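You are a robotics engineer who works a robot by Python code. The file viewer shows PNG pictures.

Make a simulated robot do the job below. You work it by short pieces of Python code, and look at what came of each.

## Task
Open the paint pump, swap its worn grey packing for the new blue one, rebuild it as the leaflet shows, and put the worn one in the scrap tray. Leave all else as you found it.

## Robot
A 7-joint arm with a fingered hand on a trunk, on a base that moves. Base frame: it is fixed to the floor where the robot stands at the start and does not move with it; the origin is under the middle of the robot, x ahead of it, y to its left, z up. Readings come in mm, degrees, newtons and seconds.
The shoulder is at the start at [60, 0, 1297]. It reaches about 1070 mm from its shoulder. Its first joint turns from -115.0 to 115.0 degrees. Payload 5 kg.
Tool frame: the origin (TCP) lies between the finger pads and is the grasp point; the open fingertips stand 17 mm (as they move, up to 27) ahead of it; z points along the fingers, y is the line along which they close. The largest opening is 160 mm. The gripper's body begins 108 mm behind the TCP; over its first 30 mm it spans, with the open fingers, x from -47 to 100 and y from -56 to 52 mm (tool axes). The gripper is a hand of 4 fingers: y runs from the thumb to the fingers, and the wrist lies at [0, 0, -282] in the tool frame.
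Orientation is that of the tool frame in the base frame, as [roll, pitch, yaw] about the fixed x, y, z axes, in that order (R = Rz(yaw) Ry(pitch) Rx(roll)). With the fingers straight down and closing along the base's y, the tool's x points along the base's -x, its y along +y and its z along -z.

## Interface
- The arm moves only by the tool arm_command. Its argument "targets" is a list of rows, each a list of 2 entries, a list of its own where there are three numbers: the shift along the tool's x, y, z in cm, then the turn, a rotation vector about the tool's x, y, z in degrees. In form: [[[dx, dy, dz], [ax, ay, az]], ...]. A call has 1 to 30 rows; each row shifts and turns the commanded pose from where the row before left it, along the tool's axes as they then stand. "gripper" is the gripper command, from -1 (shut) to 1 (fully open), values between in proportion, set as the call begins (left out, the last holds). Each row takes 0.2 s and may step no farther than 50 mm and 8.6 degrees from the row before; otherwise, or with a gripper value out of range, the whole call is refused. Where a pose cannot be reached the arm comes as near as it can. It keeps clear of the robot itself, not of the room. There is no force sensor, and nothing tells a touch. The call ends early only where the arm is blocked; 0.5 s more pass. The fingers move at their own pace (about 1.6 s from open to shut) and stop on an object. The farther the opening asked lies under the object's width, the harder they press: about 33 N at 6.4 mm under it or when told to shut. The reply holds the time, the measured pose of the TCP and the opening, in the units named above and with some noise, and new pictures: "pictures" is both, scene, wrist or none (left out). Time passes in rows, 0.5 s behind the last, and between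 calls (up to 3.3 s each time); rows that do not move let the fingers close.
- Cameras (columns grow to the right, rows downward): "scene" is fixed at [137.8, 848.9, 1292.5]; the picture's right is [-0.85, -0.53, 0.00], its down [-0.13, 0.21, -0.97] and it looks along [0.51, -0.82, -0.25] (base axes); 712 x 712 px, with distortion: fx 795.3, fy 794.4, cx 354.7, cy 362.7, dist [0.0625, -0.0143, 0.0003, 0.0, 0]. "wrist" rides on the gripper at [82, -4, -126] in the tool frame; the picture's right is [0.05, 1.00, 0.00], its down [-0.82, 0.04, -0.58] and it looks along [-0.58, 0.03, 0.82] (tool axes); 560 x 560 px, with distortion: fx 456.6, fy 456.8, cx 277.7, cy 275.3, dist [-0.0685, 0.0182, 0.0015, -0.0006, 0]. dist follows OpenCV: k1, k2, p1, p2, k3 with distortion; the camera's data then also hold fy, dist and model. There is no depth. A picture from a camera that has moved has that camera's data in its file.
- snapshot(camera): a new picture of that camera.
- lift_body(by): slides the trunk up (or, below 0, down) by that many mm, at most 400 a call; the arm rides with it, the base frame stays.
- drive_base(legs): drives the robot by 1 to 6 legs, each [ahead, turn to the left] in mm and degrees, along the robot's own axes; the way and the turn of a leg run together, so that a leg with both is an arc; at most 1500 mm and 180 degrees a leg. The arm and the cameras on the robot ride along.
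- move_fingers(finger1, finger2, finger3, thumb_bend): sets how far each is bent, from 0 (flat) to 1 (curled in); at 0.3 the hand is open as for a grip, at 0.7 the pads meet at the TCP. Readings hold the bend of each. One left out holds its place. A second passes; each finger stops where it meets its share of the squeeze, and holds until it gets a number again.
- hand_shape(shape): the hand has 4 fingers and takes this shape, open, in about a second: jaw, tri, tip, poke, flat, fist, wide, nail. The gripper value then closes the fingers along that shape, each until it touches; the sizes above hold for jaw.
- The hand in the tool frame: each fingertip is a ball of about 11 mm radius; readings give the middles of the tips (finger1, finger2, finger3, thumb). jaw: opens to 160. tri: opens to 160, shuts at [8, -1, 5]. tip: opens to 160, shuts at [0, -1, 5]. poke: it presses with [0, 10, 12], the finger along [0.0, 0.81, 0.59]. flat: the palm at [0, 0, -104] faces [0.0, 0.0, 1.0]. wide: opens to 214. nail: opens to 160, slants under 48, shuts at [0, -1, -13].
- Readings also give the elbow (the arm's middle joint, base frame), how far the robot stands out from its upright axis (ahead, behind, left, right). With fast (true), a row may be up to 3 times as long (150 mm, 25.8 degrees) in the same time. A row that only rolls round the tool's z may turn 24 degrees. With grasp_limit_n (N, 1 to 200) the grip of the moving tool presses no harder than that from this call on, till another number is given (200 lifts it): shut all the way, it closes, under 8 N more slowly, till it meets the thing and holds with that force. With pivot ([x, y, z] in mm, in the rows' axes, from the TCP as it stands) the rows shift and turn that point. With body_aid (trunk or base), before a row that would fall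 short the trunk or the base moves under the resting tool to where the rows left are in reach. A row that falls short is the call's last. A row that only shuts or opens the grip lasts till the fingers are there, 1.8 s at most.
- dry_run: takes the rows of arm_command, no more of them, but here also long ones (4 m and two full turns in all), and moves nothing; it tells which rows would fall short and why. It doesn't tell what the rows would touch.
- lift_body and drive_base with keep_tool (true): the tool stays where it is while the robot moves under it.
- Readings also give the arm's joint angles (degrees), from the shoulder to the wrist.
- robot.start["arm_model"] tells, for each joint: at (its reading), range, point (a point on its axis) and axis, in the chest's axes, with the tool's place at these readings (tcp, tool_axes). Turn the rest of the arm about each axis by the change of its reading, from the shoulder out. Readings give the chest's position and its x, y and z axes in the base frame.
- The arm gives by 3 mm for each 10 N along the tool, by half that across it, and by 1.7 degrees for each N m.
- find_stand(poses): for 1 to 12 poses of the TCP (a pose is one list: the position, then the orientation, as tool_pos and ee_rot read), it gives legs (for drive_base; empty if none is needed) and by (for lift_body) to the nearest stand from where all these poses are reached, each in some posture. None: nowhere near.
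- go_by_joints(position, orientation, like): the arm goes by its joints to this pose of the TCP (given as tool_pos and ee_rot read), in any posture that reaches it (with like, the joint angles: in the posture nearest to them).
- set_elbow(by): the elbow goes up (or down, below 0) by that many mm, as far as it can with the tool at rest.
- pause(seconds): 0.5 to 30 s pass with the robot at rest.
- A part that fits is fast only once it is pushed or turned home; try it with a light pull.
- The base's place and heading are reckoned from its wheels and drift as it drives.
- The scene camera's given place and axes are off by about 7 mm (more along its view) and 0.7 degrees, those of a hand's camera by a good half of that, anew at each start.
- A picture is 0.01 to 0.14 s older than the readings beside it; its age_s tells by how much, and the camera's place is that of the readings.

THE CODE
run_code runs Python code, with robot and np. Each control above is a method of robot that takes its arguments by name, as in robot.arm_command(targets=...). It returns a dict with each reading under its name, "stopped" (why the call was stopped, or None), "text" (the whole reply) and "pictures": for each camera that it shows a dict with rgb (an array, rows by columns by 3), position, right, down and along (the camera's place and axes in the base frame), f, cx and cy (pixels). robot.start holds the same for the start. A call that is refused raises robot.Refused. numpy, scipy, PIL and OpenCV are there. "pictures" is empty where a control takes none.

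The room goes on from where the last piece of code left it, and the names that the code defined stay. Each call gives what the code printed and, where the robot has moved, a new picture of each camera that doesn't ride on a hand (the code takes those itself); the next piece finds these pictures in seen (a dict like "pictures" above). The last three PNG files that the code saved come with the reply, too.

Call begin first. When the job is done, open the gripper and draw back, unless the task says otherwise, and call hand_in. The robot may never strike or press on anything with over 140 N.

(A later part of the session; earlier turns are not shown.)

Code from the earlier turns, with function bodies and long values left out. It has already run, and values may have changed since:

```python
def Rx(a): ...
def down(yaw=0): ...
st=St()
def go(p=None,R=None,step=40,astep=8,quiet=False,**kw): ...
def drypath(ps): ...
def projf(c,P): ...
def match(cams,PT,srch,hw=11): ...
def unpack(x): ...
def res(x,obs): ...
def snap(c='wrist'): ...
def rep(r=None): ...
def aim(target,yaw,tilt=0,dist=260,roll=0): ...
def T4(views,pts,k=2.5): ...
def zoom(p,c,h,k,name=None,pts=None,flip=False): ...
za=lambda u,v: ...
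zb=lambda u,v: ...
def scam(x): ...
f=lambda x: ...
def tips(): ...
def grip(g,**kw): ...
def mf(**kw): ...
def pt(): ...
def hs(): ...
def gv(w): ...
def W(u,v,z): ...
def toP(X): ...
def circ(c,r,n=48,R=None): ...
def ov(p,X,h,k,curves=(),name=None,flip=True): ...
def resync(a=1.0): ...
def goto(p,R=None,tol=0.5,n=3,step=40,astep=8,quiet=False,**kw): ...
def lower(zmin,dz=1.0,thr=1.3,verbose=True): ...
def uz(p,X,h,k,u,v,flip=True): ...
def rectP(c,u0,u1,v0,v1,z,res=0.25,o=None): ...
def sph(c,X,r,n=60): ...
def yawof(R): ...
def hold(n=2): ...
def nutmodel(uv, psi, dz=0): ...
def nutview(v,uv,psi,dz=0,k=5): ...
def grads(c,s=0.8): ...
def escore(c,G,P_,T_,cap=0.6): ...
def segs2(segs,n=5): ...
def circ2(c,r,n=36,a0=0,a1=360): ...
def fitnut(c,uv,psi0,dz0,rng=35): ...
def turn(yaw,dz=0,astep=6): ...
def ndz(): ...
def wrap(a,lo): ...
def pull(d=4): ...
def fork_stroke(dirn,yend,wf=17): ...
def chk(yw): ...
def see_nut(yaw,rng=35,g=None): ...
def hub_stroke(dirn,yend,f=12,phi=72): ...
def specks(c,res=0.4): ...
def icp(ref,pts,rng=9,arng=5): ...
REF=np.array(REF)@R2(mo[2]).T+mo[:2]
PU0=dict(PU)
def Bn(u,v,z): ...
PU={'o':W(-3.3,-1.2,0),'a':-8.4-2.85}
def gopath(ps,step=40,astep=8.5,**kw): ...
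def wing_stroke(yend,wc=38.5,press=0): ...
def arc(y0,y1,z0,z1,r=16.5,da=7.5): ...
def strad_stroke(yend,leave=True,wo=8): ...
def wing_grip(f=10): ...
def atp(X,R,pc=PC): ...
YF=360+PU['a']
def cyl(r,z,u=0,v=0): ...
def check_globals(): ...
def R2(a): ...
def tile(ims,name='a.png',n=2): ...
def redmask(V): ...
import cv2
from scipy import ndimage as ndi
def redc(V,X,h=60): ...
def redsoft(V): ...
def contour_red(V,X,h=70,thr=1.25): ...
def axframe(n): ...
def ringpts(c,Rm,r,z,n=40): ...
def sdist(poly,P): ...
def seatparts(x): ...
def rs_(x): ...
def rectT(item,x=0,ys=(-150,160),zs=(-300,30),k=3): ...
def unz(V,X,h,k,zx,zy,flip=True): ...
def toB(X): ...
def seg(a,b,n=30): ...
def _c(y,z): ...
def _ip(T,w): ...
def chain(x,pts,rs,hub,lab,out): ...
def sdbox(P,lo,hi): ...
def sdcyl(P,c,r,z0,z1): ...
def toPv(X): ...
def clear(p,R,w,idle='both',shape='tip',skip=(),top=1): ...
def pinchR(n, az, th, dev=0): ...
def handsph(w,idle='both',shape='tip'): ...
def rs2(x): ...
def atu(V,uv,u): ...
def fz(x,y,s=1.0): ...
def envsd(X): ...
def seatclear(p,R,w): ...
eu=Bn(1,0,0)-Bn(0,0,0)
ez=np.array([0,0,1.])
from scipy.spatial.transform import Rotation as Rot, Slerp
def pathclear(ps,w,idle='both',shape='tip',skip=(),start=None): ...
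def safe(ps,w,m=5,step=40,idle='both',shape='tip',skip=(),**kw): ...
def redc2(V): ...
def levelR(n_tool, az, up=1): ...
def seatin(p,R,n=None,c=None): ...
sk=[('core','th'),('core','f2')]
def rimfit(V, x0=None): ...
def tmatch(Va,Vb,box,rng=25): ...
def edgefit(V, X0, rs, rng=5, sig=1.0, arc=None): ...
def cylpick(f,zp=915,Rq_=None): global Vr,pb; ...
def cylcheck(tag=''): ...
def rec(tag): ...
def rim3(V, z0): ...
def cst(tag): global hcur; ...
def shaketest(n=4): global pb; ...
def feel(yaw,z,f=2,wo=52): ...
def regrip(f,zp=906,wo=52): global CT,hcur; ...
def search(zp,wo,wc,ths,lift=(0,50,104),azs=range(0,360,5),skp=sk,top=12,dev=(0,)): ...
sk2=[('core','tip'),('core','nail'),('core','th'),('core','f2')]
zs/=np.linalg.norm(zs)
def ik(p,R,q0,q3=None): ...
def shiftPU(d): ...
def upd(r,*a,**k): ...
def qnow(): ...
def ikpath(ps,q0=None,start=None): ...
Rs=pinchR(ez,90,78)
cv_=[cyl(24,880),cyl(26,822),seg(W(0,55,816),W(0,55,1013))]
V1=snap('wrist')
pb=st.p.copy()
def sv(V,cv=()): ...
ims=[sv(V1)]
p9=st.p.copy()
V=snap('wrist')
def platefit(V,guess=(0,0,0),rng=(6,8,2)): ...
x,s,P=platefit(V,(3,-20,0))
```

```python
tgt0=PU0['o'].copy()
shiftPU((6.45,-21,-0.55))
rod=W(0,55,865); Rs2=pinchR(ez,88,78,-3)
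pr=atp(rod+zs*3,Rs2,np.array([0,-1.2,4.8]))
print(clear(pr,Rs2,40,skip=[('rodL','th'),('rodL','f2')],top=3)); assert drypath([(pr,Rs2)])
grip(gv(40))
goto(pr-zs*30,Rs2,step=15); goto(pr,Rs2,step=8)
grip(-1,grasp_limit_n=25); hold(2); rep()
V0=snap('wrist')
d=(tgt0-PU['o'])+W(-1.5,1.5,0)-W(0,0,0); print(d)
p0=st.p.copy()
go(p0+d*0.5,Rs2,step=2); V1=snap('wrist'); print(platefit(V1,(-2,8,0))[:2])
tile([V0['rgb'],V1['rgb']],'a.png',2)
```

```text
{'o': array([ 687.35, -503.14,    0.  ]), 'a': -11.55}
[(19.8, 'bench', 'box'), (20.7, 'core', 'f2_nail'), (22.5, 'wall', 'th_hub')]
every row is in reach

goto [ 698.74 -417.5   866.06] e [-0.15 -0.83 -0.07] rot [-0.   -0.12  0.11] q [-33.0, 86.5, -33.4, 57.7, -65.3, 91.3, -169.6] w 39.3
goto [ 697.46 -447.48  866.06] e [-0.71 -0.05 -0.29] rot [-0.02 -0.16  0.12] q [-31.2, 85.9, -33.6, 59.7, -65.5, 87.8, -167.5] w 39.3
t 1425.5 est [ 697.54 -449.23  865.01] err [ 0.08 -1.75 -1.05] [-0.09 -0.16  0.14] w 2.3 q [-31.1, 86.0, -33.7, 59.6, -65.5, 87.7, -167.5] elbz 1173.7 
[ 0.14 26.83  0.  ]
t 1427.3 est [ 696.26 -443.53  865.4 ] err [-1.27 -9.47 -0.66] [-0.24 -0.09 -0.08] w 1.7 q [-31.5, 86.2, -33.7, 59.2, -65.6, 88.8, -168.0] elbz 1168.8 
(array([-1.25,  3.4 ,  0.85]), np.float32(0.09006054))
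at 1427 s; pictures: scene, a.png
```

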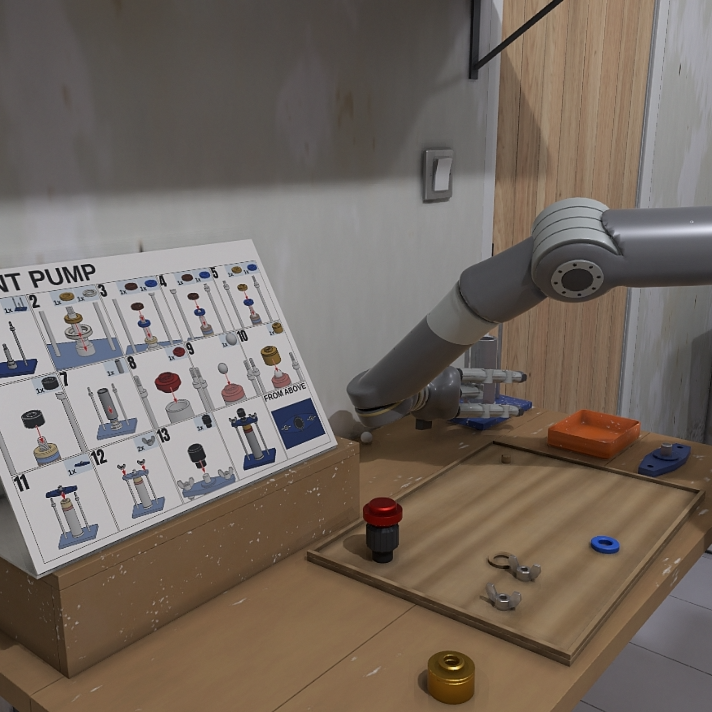

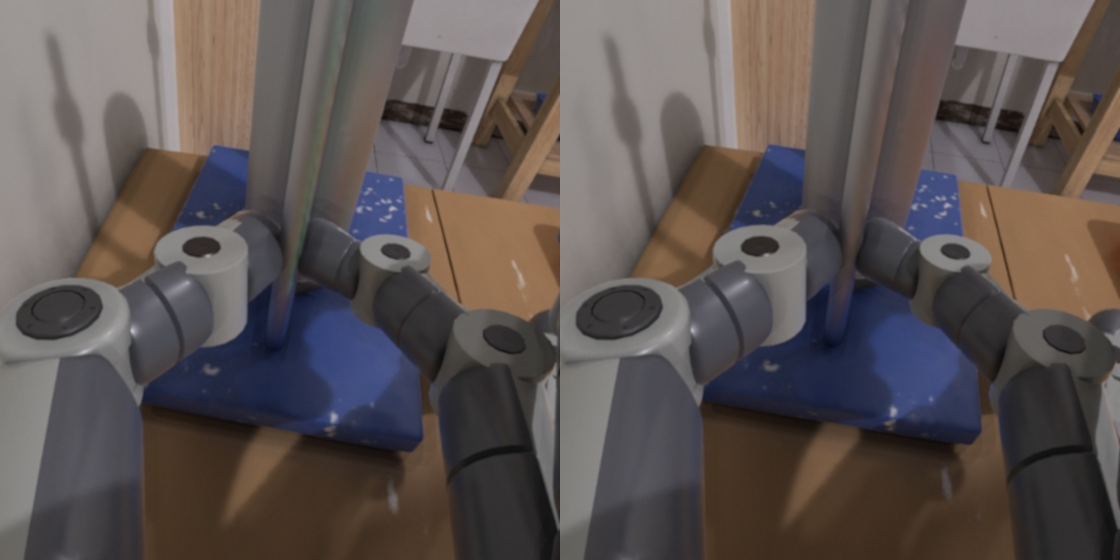

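```python
go(st.p+d/np.linalg.norm(d)*12,Rs2,step=2); V1=snap('wrist'); x=platefit(V1,(-3,15,1))[0]; print(x)
rem=np.linalg.norm(d)-np.hypot(x[0],x[1]); print(rem)
go(st.p+d/np.linalg.norm(d)*min(rem,14),Rs2,step=2)
go(st.e+d/np.linalg.norm(d)*1.0,Rs2,step=3)
grip(gv(44)); hold(1); resync(1.0)
go(st.p-zs*35+ez*15,Rs2,step=15)
V=snap('wrist'); x,s,P=platefit(V,(-4,26,1)); print(x,s)
ov(V,W(0,25,830),200,2,[P],'a.png',flip=False)
```

```text
t 1428.9 est [ 694.71 -430.78  865.17] err [-2.88 -8.72 -0.89] [-0.16 -0.07 -0.14] w 1.1 q [-32.4, 86.2, -33.5, 59.0, -65.4, 90.0, -168.5] elbz 1169.8 
[-3.75 14.8   2.75]
11.563060478830462
t 1430.5 est [ 697.03 -410.66  865.5 ] err [-0.62 -0.16 -0.56] [-0.05 -0.17  0.07] w 0.1 q [-33.6, 86.5, -33.3, 57.7, -65.3, 92.0, -169.7] elbz 1167.2 
t 1431.1 est [ 696.87 -408.65  865.16] err [-0.16  1.01 -0.34] [-0.08 -0.13  0.12] w 0.1 q [-33.8, 86.6, -33.3, 57.6, -65.3, 92.2, -169.8] elbz 1167.2 
trunk z 1177.4 -> 1187.2
t 1433.9 est [ 700.37 -374.04  881.24] err [ 1.97 -0.46  1.06] [-0.02 -0.22  0.17] w 42.5 q [-35.2, 86.7, -32.1, 54.7, -66.9, 97.2, -172.6] elbz 1175.1 
[-2.35 14.8   3.  ] 0.080472395
at 1434 s; pictures: scene, a.png
```

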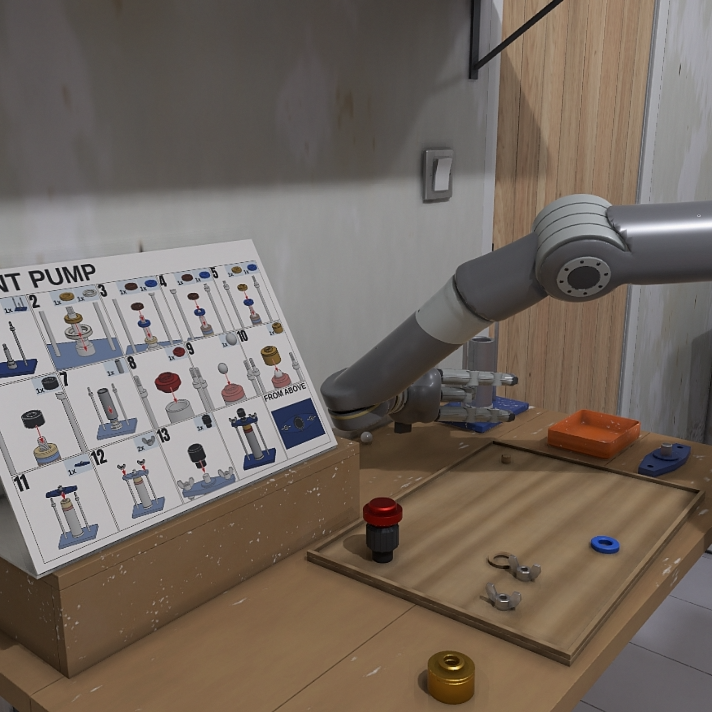

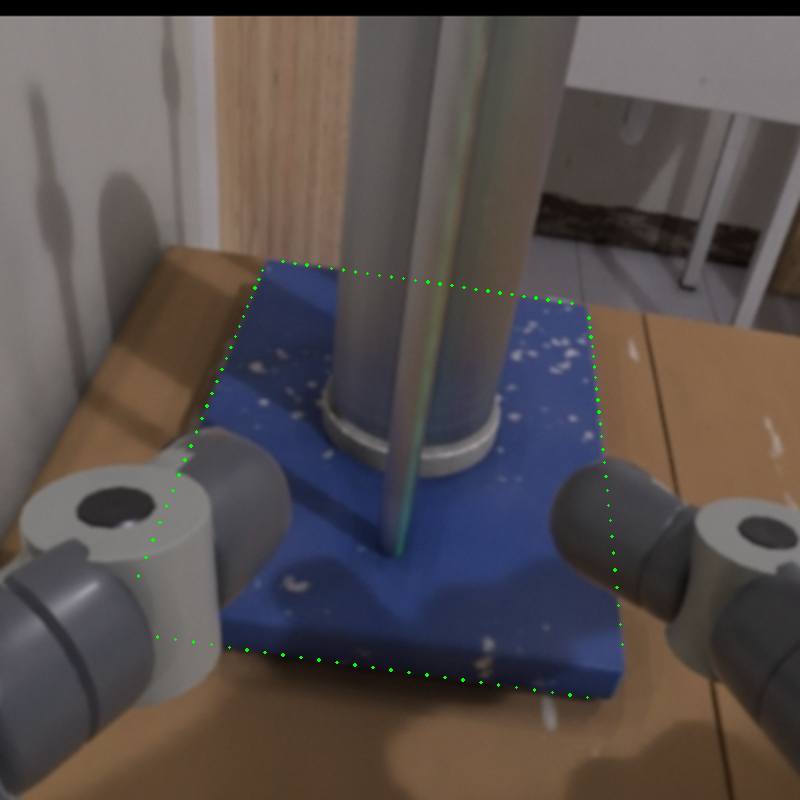

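```python
shiftPU((-2.5,14.8,3.0))
rod=W(0,55,870); Rs2=pinchR(ez,88,80,0)
pr=atp(rod+zs*5,Rs2,np.array([0,-1.2,4.8]))
print(clear(pr,Rs2,40,skip=[('rodL','th'),('rodL','f2')],top=3)); assert drypath([(pr,Rs2)])
goto(pr-zs*30,Rs2,step=15); goto(pr,Rs2,step=8)
grip(-1,grasp_limit_n=30); hold(2); rep()
d=(tgt0-PU['o'])+(W(-1.5,1.0,0)-W(0,0,0)); print(d); dn=d/np.linalg.norm(d)
go(st.p+dn*(np.linalg.norm(d)+9),Rs2,step=2)
go(st.e+dn*1.0,Rs2,step=3)
grip(gv(44)); hold(1); resync(1.0)
go(st.p-zs*35+ez*15,Rs2,step=15)
V=snap('wrist'); x,s,P=platefit(V,(-2,10,0)); print(x,s)
ov(V,W(0,10,830),200,2,[P],'a.png',flip=False)
```

```text
{'o': array([ 687.87, -488.13,    0.  ]), 'a': -8.55}
[(20.7, 'bench', 'box'), (21.0, 'core', 'f2_nail'), (28.0, 'wall', 'th_hub')]
every row is in reach

goto [ 696.28 -403.96  870.84] e [ 0.31 -0.1  -0.39] rot [-0.09 -0.01  0.05] q [-34.0, 88.1, -33.0, 56.3, -67.3, 94.1, -166.7] w 42.5
goto [ 695.   -433.94  870.84] e [-0.61 -0.23  1.25] rot [-0.06  0.07  0.05] q [-32.3, 87.1, -33.1, 59.0, -67.4, 90.3, -164.4] w 42.5
t 1441.8 est [ 695.46 -439.33  872.22] err [ 0.46 -5.39  1.38] [-0.14  0.12 -0.04] w 0.0 q [-31.8, 87.2, -33.3, 58.8, -67.5, 90.1, -164.5] elbz 1171.9 
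[-0.54 11.27  0.  ]
t 1444.4 est [ 692.89 -421.33  872.82] err [-1.14 -7.65  1.98] [-0.19  0.08 -0.02] w 0.0 q [-33.3, 87.2, -33.1, 58.7, -67.4, 91.7, -165.0] elbz 1171.7 
t 1445.2 est [ 692.84 -421.86  873.76] err [-0.   -1.54  0.94] [-0.07  0.1   0.17] w 0.0 q [-33.3, 86.8, -33.0, 59.3, -67.4, 91.2, -164.7] elbz 1175.1 
t 1448.0 est [ 694.5  -385.43  889.44] err [ 1.56  0.46 -0.34] [0.04 0.02 0.13] w 43.1 q [-36.0, 85.8, -33.1, 58.3, -67.3, 95.2, -167.7] elbz 1181.4 
[-1.55 19.4   2.3 ] 0.041014776
at 1448 s; pictures: scene, a.png
```

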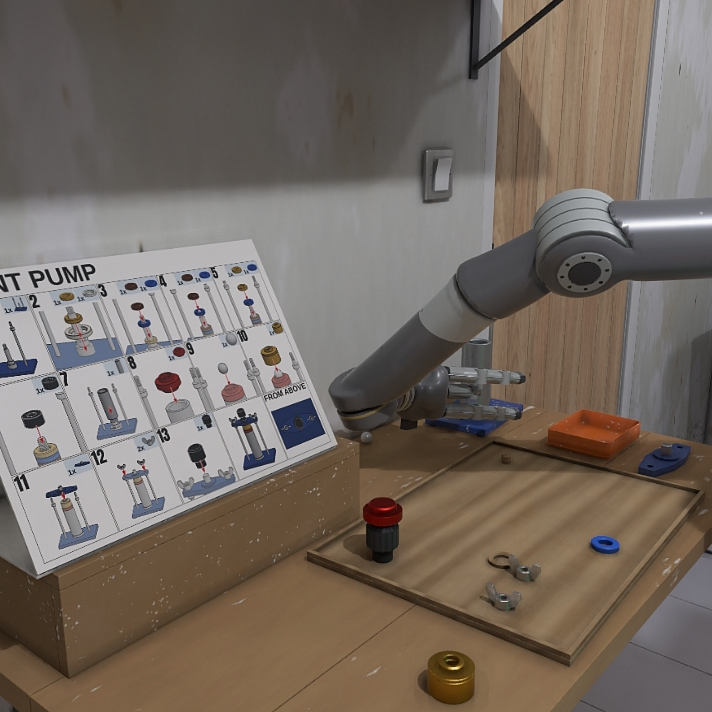

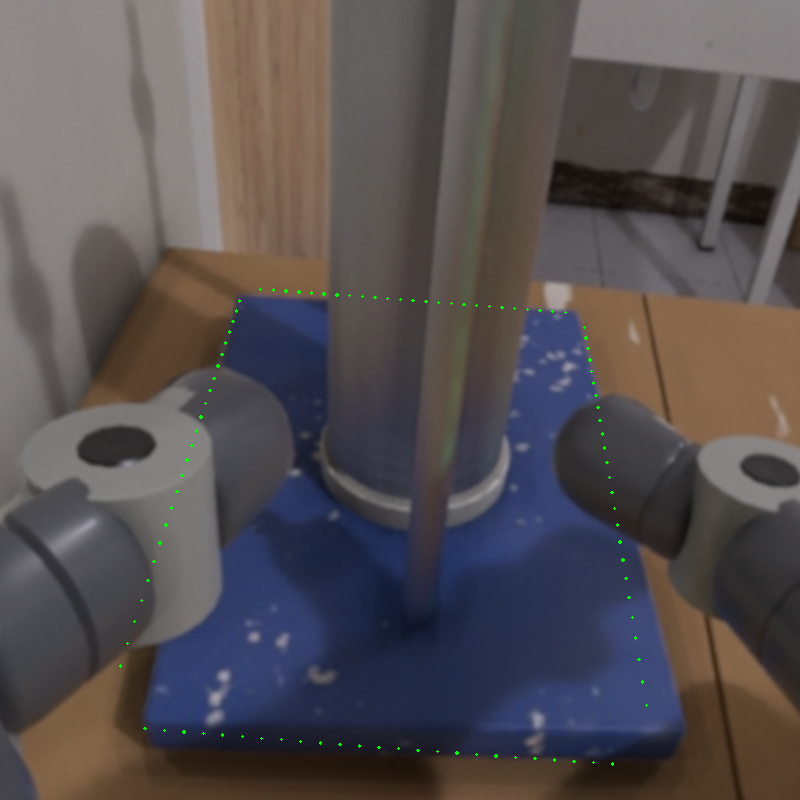

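```python
x,s,P=platefit(V,(-2,19,7),rng=(6,8,4)); print(x,s)
shiftPU(x)
resync(1.0)
Rmid=Rot.from_rotvec(-eu*np.radians(50)).as_matrix()@down(YF+10)
TO_SIDE=lambda: [(Bn(-130,110,1080),down(YF)),(Bn(-130,130,1060),Rmid),(Bn(-100,120,1020),Rs)]
safe([(st.p-zs*20+ez*90,Rs)]+TO_SIDE()[::-1],44,m=10,step=30); resync(1.0)
grip(gv(110)); goto(W(-50,0,1045),down(YF))
Va=snap('wrist'); x,s,P=platefit(Va); print(x,s); shiftPU(x); print('icp',icp(REF,specks(Va),6,4))
ov(Va,W(0,0,900),200,2,[cyl(24,950),cyl(8,986.5,0,55),cyl(8,986.5,0,-55),cyl(4,1013,0,55),cyl(4,1013,0,-55),P],'a.png')
```

```text
[-5.  20.8  5.6] 0.0890112
{'o': array([ 686.01, -466.82,    0.  ]), 'a': np.float64(-2.95)}
[(21.3, 'rodL', 'f2_tip'), (27.4, 'rodL', 'th_nail'), (39.9, 'leaflet', 'wrist'), (94.9, 'leaflet', 'wrist')]
every row is in reach

trunk z 1187.6 -> 1178.9
t 1454.0 est [ 575.06 -351.21 1078.74] err [-1.07 -0.95 -1.26] [-0.29 -0.23  0.16] w 43.0 q [-20.7, 22.0, -29.7, 101.4, -7.1, 69.9, -118.1] elbz 1528.6 
goto [ 636.08 -464.25 1045.  ] e [-0.42  0.23 -0.14] rot [-0.22  0.1   0.14] q [-6.3, 36.8, -28.2, 84.2, -2.8, 75.0, -131.7] w 108.0
[-1.65 -1.6   0.05] 0.117544144
{'o': array([ 684.28, -468.34,    0.  ]), 'a': np.float64(-2.9000000000000004)}
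icp (array([-0.15,  0.53, -0.03]), 47)
at 1458 s; pictures: scene, a.png
```

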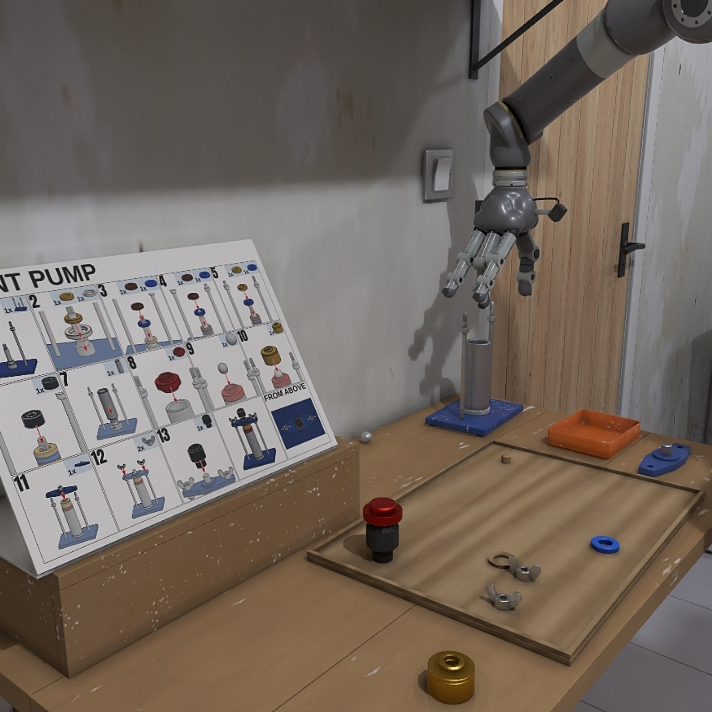

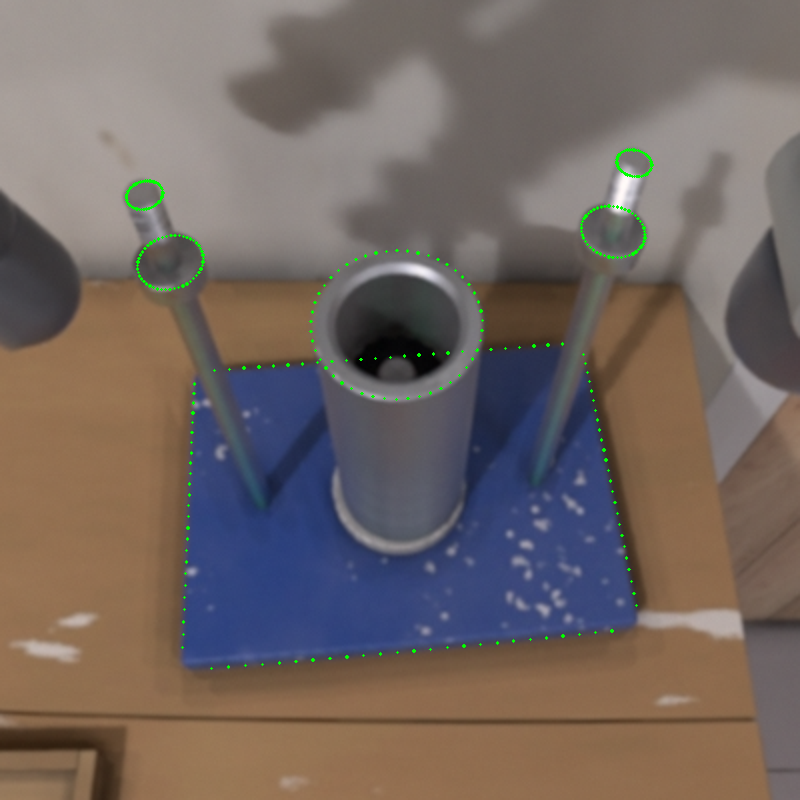

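```python
shiftPU((-0.1,0.3,0))
YP=360+PU['a']; print(YP)
Rq=down(YP-270+2)@Rx(-2.4)
grip(gv(60))
safe([(Bn(-200,20,1100),down(YF)),(Bn(-220,60,1100),down(280)),(Bn(-220,100,1100),down(200)),(Bn(-200,100,1100),down(130)),(W(-130,0,1060),down(95)),(atp(W(0,0,1030),Rq),Rq)],60,m=10,step=40)
resync(1.0)
goto(atp(W(0,0,975),Rq),Rq,step=15)
V=snap('wrist'); CT,sc_=edgefit(V,W(0,0,950),[(24,-0.5),(17.7,-1)]); print('top',toP(CT),'icp',icp(REF,specks(V),6,4))
X=np.r_[W(*(toP(CT)*np.array([0.5,0.5,1])))[:2],906]; print(clear(atp(X,Rq),Rq,60,skip=sk,top=3))
goto(atp(X+ez*20,Rq),Rq,step=15,quiet=True,n=1); goto(atp(X,Rq),Rq,step=8,tol=0.4)
grip(gv(52)); grip(-1,grasp_limit_n=200); hold(3); hcur=42; pb=st.p.copy(); cst('pinch')
ims=[]
for dz in [3,6,10,15,22,30,40]:
    go(pb+ez*dz,Rq,step=1.5,quiet=True); V=cst(dz)
    if hcur<30: break
tile([zoom(V,(290,270),240,2,flip=True),ov(snap('scene'),W(0,0,900),80,6,[],flip=False)],'a.png',2)
```

```text
{'o': array([ 684.2 , -468.03,    0.  ]), 'a': np.float64(-2.9000000000000004)}
357.1
[(31.7, 'rodL', 'idle-30_tip'), (115.1, 'rodL', 'idle_nail'), (114.7, 'rodL', 'idle_nail'), (149.6, 'rodL', 'idle+30_tip'), (93.2, 'rodL', 'th_tip'), (22.9, 'wall', 'th_hub')]
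every row is in reach

t 1469.1 est [ 685.23 -466.84 1035.06] err [2.02 1.18 0.22] [-0.1   0.09 -0.05] w 59.3 q [-17.3, 55.5, -55.6, 69.0, 14.5, 93.8, 111.6] elbz 1380.9 
goto [ 683.2  -468.02  979.85] e [-0.18  0.13  0.76] rot [-0.12 -0.32 -0.03] q [-17.6, 58.3, -54.1, 72.8, 20.0, 86.4, 112.5] w 59.3
top [  1.25  -0.94 950.  ] icp (array([ 0.32,  1.01, -0.2 ]), 16)
[(10.8, 'rodL', 'box'), (13.8, 'rodR', 'body'), (22.2, 'wall', 'th_hub')]
goto [ 683.8  -468.52  910.85] e [-0.03  0.06  0.69] rot [-0.16 -0.18  0.05] q [-17.2, 63.9, -52.7, 73.8, 26.5, 80.3, 112.8] w 59.3
pinch w 41.4 pz 905.2 top-above 44.5 y 0.5 sc 7.8 bottom 820.7 lag [ 0.3  0.1 -0.8] [[-0.2, 29.9, 6.1], [-0.2, -33.4, 4.2]]
3 w 36.7 pz 908.4 top-above 43.0 y -0.5 sc 8.2 bottom 822.4 lag [-0.6 -0.2 -0.6] [[-0.4, 26.1, 5.5], [-0.1, -31.2, 2.7]]
6 w 36.5 pz 911.8 top-above 42.5 y 0.0 sc 8.3 bottom 825.3 lag [-0.3  0.7 -0.2] [[-0.4, 26.1, 5.5], [-0.5, -30.1, 2.1]]
10 w 35.8 pz 915.4 top-above 34.5 y 1.0 sc 8.2 bottom 820.9 lag [-0.6  1.  -0.6] [[0.0, 25.9, 5.8], [-0.5, -30.1, 2.1]]
15 w 35.5 pz 921.5 top-above 28.5 y 0.5 sc 8.8 bottom 821.0 lag [-0.5  1.   0.4] [[0.0, 25.9, 5.8], [-0.5, -30.1, 2.1]]
at 1483 s; pictures: scene, a.png
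```

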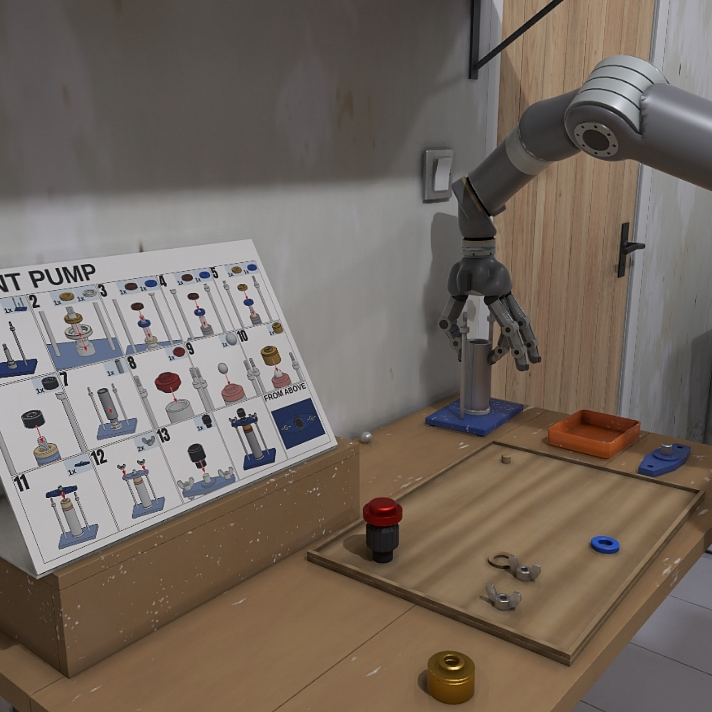

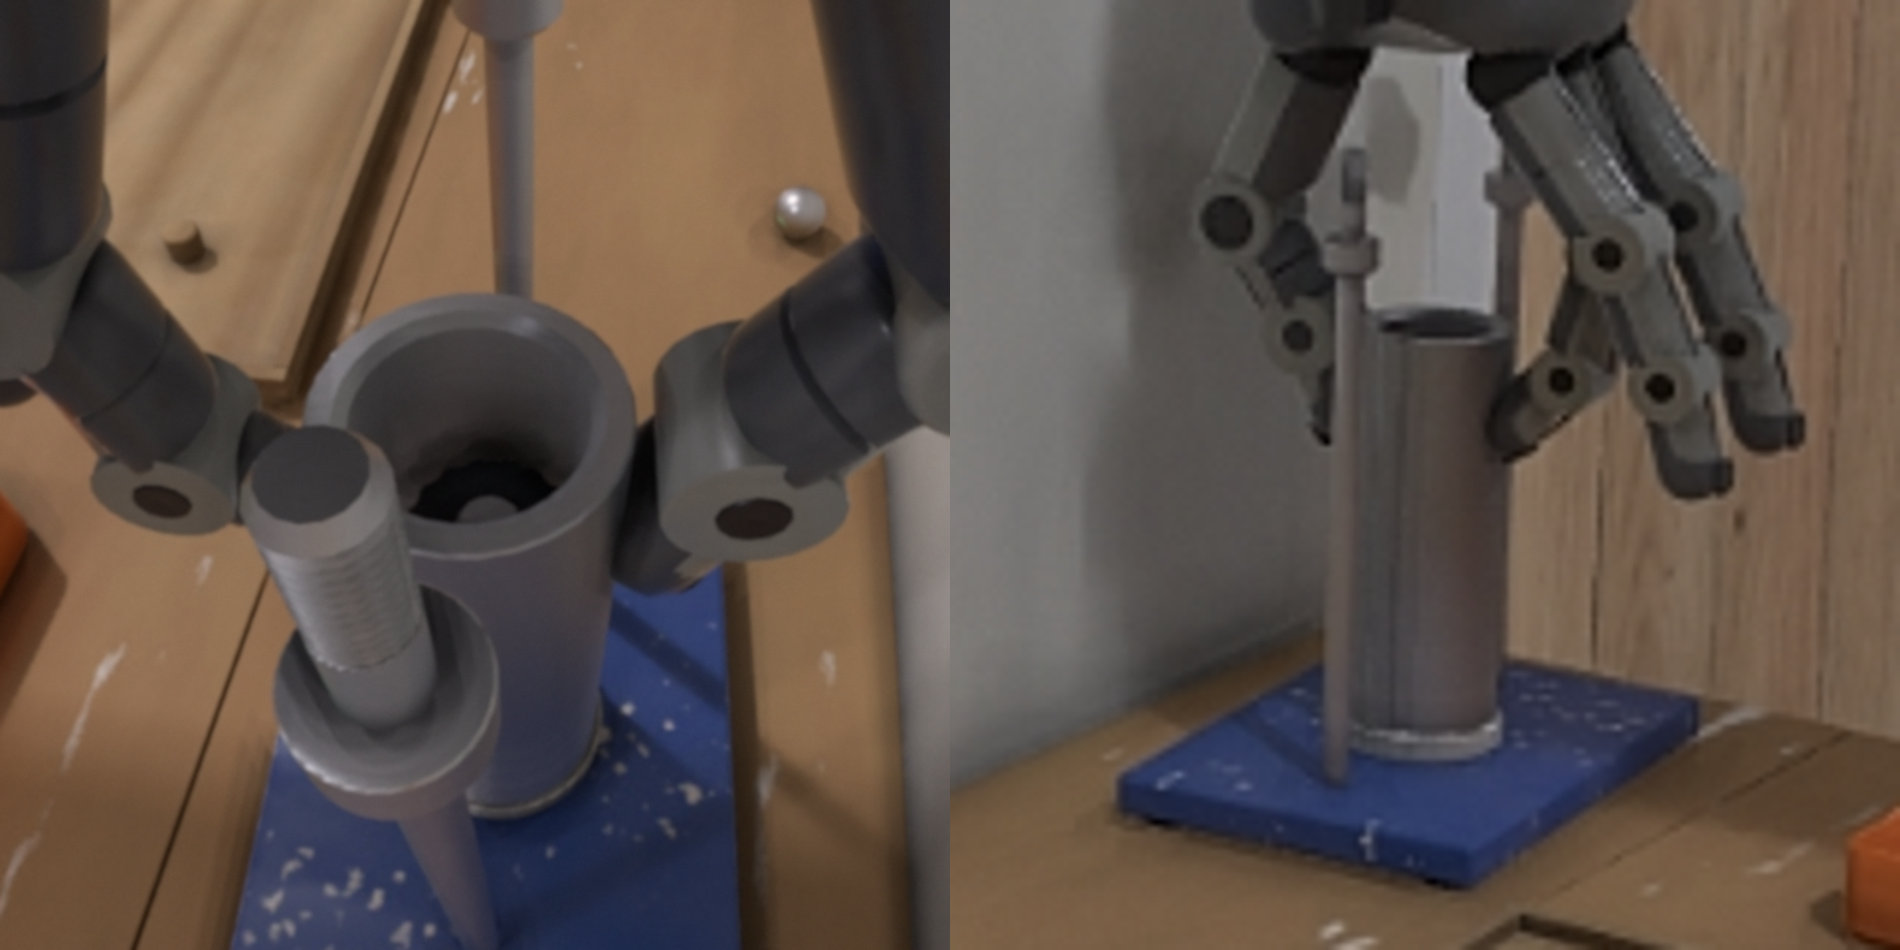

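```python
def regrip_pos(wc,zp=906,look=True):
    global CT,hcur
    grip(gv(56),grasp_limit_n=200); hold(1)
    if look:
        goto(atp(W(0,0,975),Rq),Rq,step=25,quiet=True,n=2)
        V=snap('wrist'); CT,sc_=edgefit(V,W(0,0,950),[(24,-0.5),(17.7,-1)]); print('top',toP(CT))
    X=np.r_[W(*(toP(CT)*np.array([0.7,0.7,1])))[:2],zp]
    goto(atp(X,Rq),Rq,step=15,tol=0.4,quiet=True)
    grip(gv(49)); w1=st.last['width']; grip(gv(wc)); hold(1); hcur=950-zp-2; print('free',w1,'cmd',wc)
def lifttest(dzs=(3,6,10,15,20)):
    global pb
    pb=st.p.copy(); cst('pinch'); h0=hcur
    for dz in dzs:
        go(pb+ez*dz,Rq,step=1.5,quiet=True); V=cst(dz)
        if hcur<h0-5: return False
    return True
for wc in (42.5,41):
    regrip_pos(wc); ok=lifttest(); print(wc,ok)
    if ok: break
```

```text
top [  0.28  -1.59 950.  ]
free 49.5 cmd 42.5
pinch w 43.4 pz 906.0 top-above 45.5 y 0.5 sc 7.6 bottom 822.5 lag [ 0.4 -1.5  0. ] [[0.1, 31.2, 5.5], [-0.3, -35.1, 3.0]]
3 w 39.4 pz 908.9 top-above 43.5 y 1.0 sc 7.2 bottom 823.4 lag [ 0.5 -0.1 -0.2] [[0.2, 28.5, 5.8], [-0.3, -33.5, 3.7]]
6 w 40.4 pz 911.9 top-above 39.5 y 0.5 sc 7.8 bottom 822.4 lag [-0.5 -0.7 -0.1] [[0.6, 30.6, 6.5], [-0.3, -33.5, 3.7]]
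42.5 False
top [  0.23  -0.49 950.  ]
free 49.7 cmd 41
pinch w 38.5 pz 905.9 top-above 44.5 y 0.5 sc 7.4 bottom 821.4 lag [-0.2 -0.4 -0.1] [[0.1, 27.5, 6.2], [-0.1, -32.0, 3.8]]
3 w 40.1 pz 908.0 top-above 42.0 y 0.0 sc 7.9 bottom 821.0 lag [-1.  -0.8 -1. ] [[-0.7, 29.3, 5.7], [-0.7, -32.8, 3.6]]
6 w 40.0 pz 910.6 top-above 39.5 y 0.0 sc 7.2 bottom 821.1 lag [-1.   0.  -1.4] [[-0.7, 29.3, 5.7], [-0.7, -32.8, 3.6]]
10 w 39.7 pz 914.8 top-above 36.0 y 0.0 sc 8.2 bottom 821.8 lag [-0.5 -0.2 -1.2] [[-0.7, 29.3, 5.7], [-0.1, -33.3, 6.2]]
41 False
at 1507 s; pictures: scene
```

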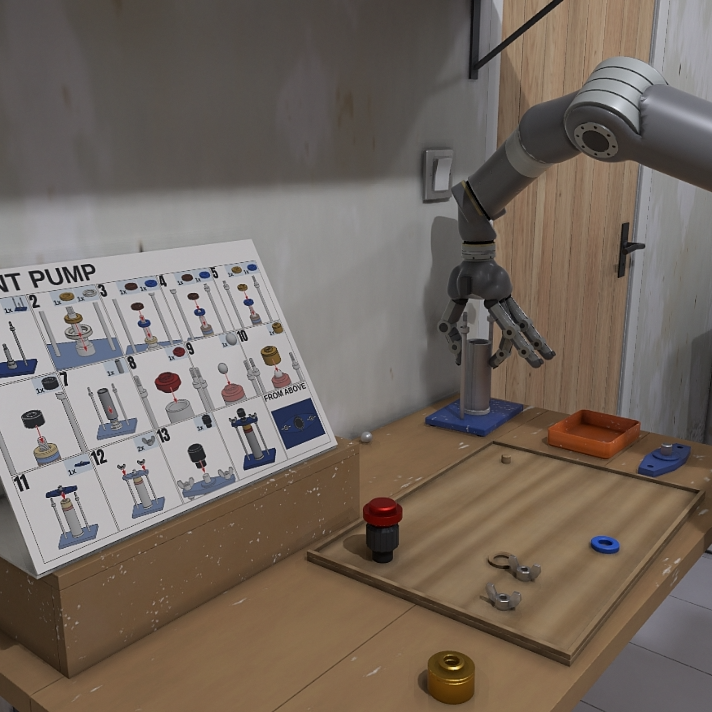

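```python
grip(gv(60)); hold(1)
goto(atp(W(0,0,1010),Rq),Rq,step=25,quiet=True,n=2)
ims=[]
for sh in ('tri','jaw'):
    r=robot.hand_shape(shape=sh); upd(r)
    for w in (60,40):
        grip(gv(w)); hold(1); print(sh,w,st.last['width'],tips().tolist())
    ims.append(snap('wrist')['rgb'][::-1,::-1]); ims.append(ov(snap('scene'),st.e+ez*40,70,4,[],flip=False))
tile(ims,'a.png',2)
```

```text
tri 60 58.7 [[29.9, 40.3, 6.1], [-0.3, 39.9, 5.5], [-29.7, 124.0, -13.4], [0.3, -42.7, 4.3]]
tri 40 38.7 [[30.0, 30.0, 6.8], [0.4, 29.9, 5.9], [-29.6, 118.2, -10.7], [0.3, -32.1, 4.0]]
jaw 60 58.8 [[29.8, 39.9, 5.5], [0.5, 40.1, 5.8], [-29.8, 40.5, 5.6], [-0.1, -41.6, 3.8]]
jaw 40 39.9 [[30.0, 29.6, 6.0], [-0.2, 31.0, 6.0], [-29.9, 31.3, 7.2], [0.0, -31.7, 4.0]]
at 1520 s; pictures: scene, a.png
```

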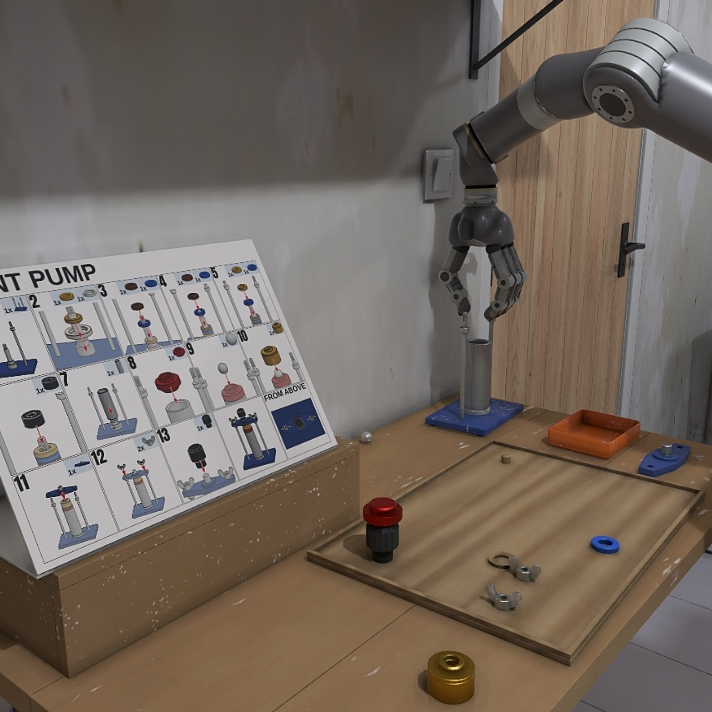

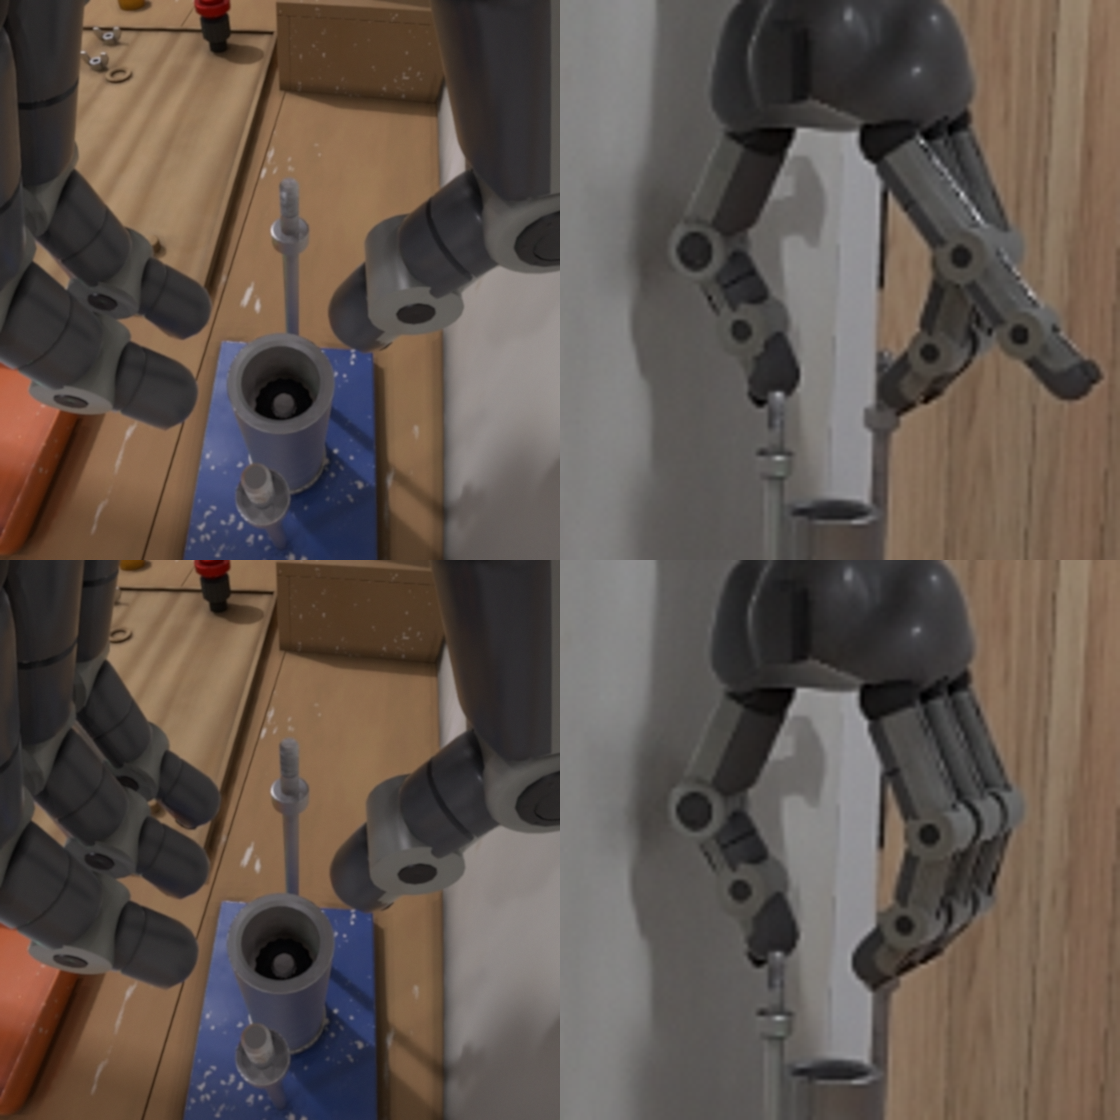

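```python
Rq=down(YP-270)@Rx(-2.4)
grip(gv(58)); hold(1)
goto(atp(W(0,0,975),Rq),Rq,step=25,quiet=True,n=2)
V=snap('wrist'); CT,sc_=edgefit(V,W(0,0,950),[(24,-0.5),(17.7,-1)]); print('top',toP(CT))
X=np.r_[W(*(toP(CT)*np.array([0.5,0.5,1])))[:2],908]
goto(atp(X,Rq),Rq,step=12,tol=0.4)
grip(-1,grasp_limit_n=20); hold(4); print(st.last['width'],tips().tolist())
V0=snap('wrist'); hcur=40
ok=lifttest(); print(ok,tips().tolist())
V=snap('wrist')
tile([zoom(V0,(290,270),240,2,flip=True),zoom(V,(290,270),240,2,flip=True)],'a.png',2)
```

```text
trunk z 1178.7 -> 1180.5
top [  0.73  -0.56 950.  ]
goto [ 683.55 -468.28  912.85] e [-0.3  -0.57 -0.06] rot [-0.01 -0.1   0.14] q [-17.2, 64.1, -53.0, 73.7, 26.7, 80.8, 114.4] w 56.7
28.8 [[30.2, 10.1, 6.2], [0.4, 30.8, 5.7], [-30.5, 11.5, 7.3], [0.2, -34.6, 4.2]]
pinch w 28.8 pz 907.7 top-above 41.5 y -0.5 sc 7.1 bottom 820.2 lag [-0.6  1.2 -0.3] [[0.4, 30.8, 5.7], [0.2, -34.6, 4.2]]
trunk z 1180.4 -> 1179.1
3 w 23.9 pz 913.5 top-above 35.5 y 4.0 sc 5.9 bottom 820.0 lag [3.4 1.  2.5] [[0.0, 31.7, 5.8], [0.6, -28.5, 1.6]]
False [[30.6, 1.1, 3.4], [0.0, 31.7, 5.8], [-29.6, 1.2, 2.5], [0.6, -28.5, 1.6]]
at 1529 s; pictures: scene, a.png
```

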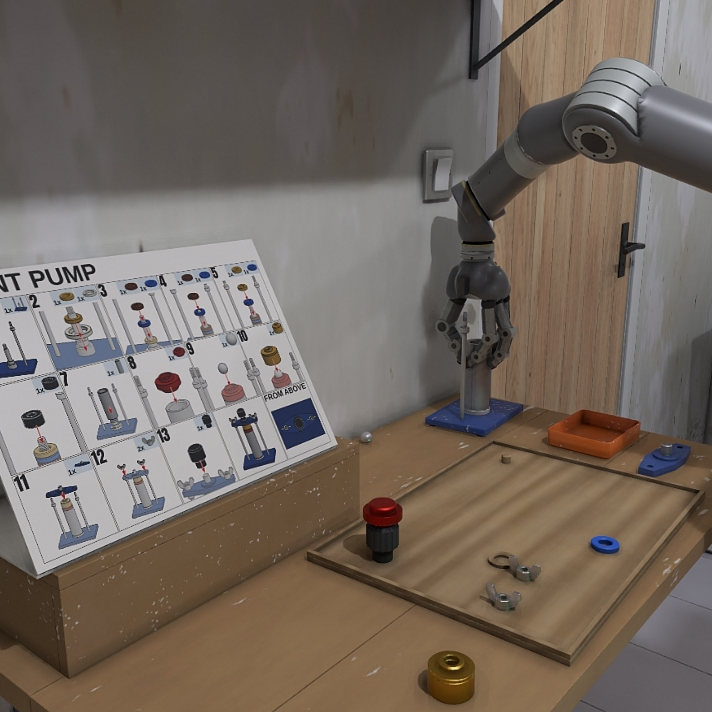

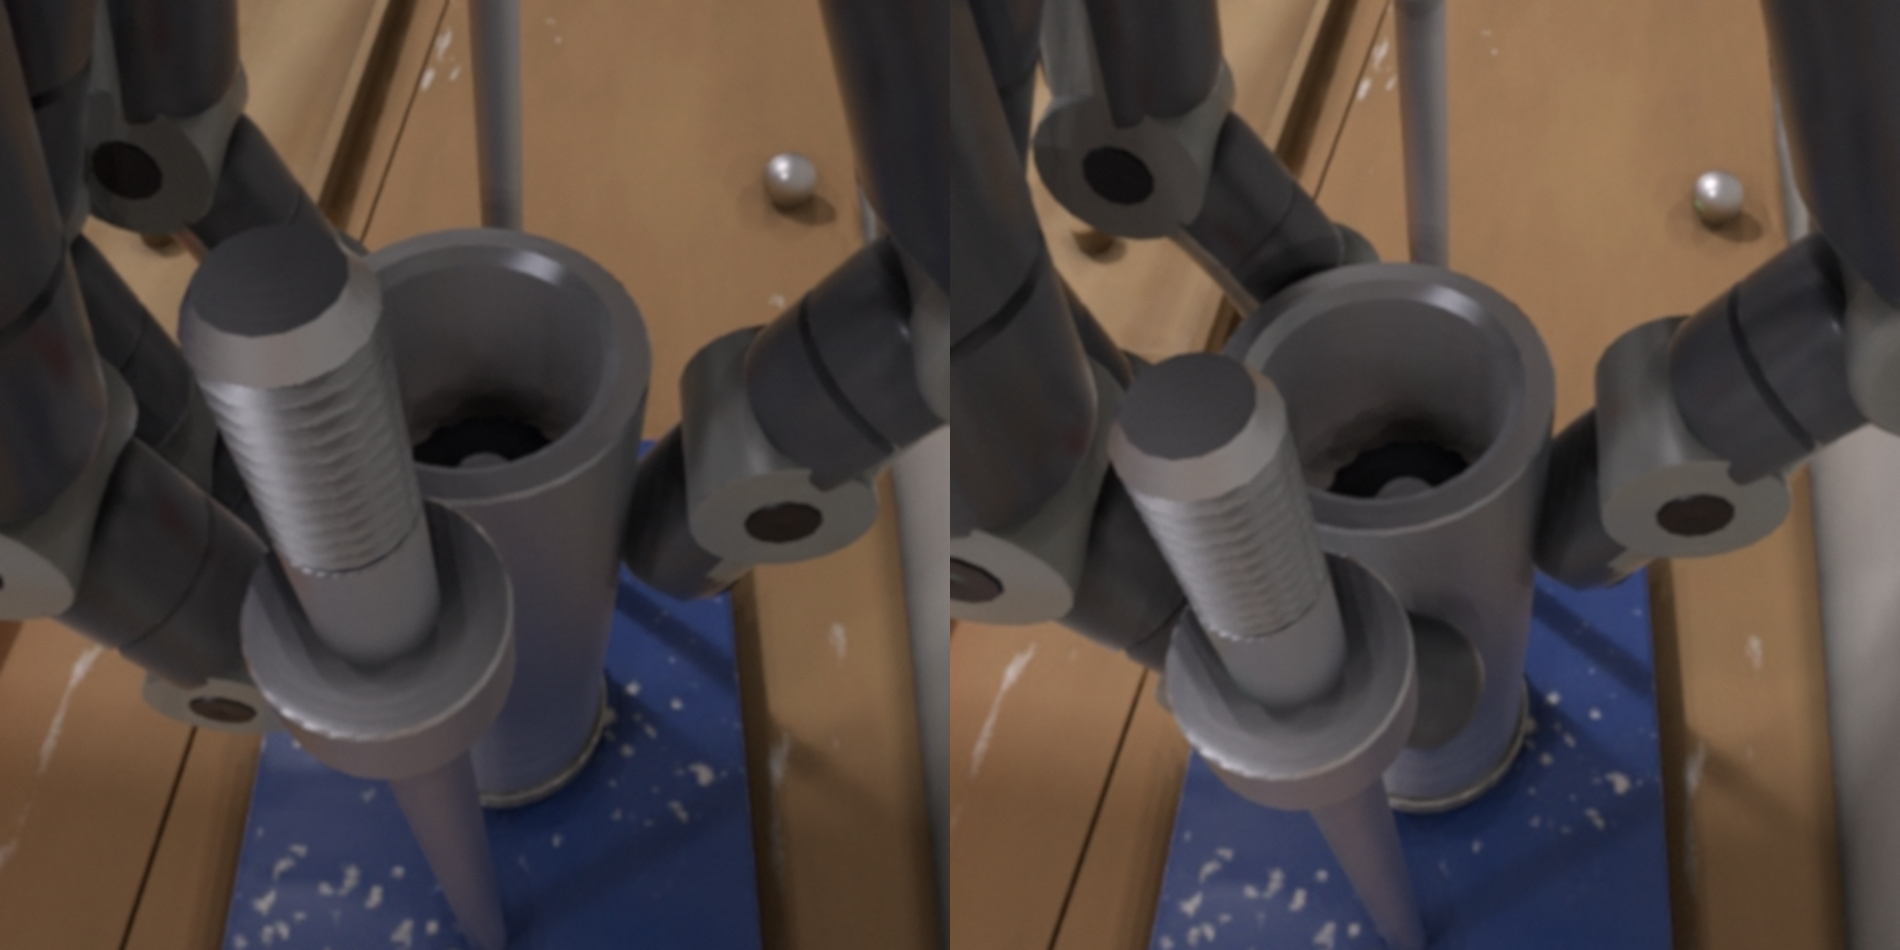

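```python
grip(gv(62)); hold(2); resync(1.0)
goto(atp(W(0,0,1030),Rq),Rq,step=20,quiet=True,n=2)
r=robot.hand_shape(shape='tip'); upd(r); grip(gv(100)); 
goto(atp(W(0,0,1000),Rq),Rq,step=20,quiet=True,n=2)
V=snap('wrist'); x,s,P=platefit(V); print(x,s,'icp',icp(REF,specks(V),6,4)); CT,sc_=edgefit(V,W(0,0,950),[(24,-0.5),(17.7,-1)]); print('top',toP(CT))
grip(gv(64))
safe([(atp(W(0,0,1050),Rq),Rq),(W(-130,0,1070),down(95)),(Bn(-200,100,1100),down(130)),(Bn(-220,100,1100),down(200)),(Bn(-220,60,1100),down(280)),(Bn(-200,20,1100),down(YF))],64,m=10,step=40)
resync(1.0)
Rs=pinchR(ez,95,80); zs=Rs[:,2]*np.array([1,1,0]); zs/=np.linalg.norm(zs)
ps_=atp(W(0,0,870),Rs); pre=ps_-zs*100
print(clear(ps_,Rs,60,skip=sk2,top=3))
safe(TO_SIDE()+[(pre+ez*90,Rs),(pre,Rs)],64,m=15,step=30); resync(1.0); goto(pre,Rs)
V=snap('wrist'); print(platefit(V)[:2]); cv_=[cyl(24,870),cyl(26,822),seg(W(0,55,816),W(0,55,1013))]
ov(V,W(0,30,860),270,2,cv_,'a.png',flip=False)
print(drypath([(ps_,Rs),(ps_+ez*165,Rs)]))
```

```text
[ 0.6 -1.  -0.1] 0.07785292 icp (array([-0.54, -0.02, -0.26]), 15)
top [  0.62  -0.47 950.  ]
[(22.2, 'wall', 'th_hub'), (22.2, 'wall', 'th_hub'), (95.8, 'rodL', 'th_nail'), (149.6, 'rodL', 'idle+30_tip'), (114.7, 'rodL', 'idle_nail'), (115.1, 'rodL', 'idle_nail')]
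every row is in reach

t 1551.6 est [ 493.86 -428.78 1100.71] err [0.13 0.3  0.71] [-0.08  0.1   0.14] w 62.5 q [-14.9, 12.8, -33.2, 110.2, -11.2, 69.7, -126.4] elbz 1549.0 
[(20.7, 'bench', 'box'), (20.7, 'scrap', 'idle_nail'), (25.4, 'plate', 'idle-30_hub')]
[(120.5, 'rodL', 'th_tip'), (94.9, 'leaflet', 'wrist'), (42.3, 'leaflet', 'wrist'), (33.1, 'rodL', 'th_nail'), (20.7, 'bench', 'box')]
every row is in reach

t 1557.6 est [ 676.47 -364.57  867.19] err [-1.84 -1.11 -3.65] [-0.18 -0.11 -0.15] w 62.5 q [-40.3, 82.2, -29.6, 69.8, -70.9, 87.1, -156.7] elbz 1199.6 
goto [ 678.32 -363.46  870.84] e [-0.01  0.11  0.63] rot [ 0.01 -0.    0.1 ] q [-40.4, 81.6, -29.6, 70.2, -71.0, 86.8, -156.9] w 62.5
(array([1.05, 0.6 , 0.1 ]), np.float32(0.1048106))
every row is in reach

True
at 1560 s; pictures: scene, a.png
```

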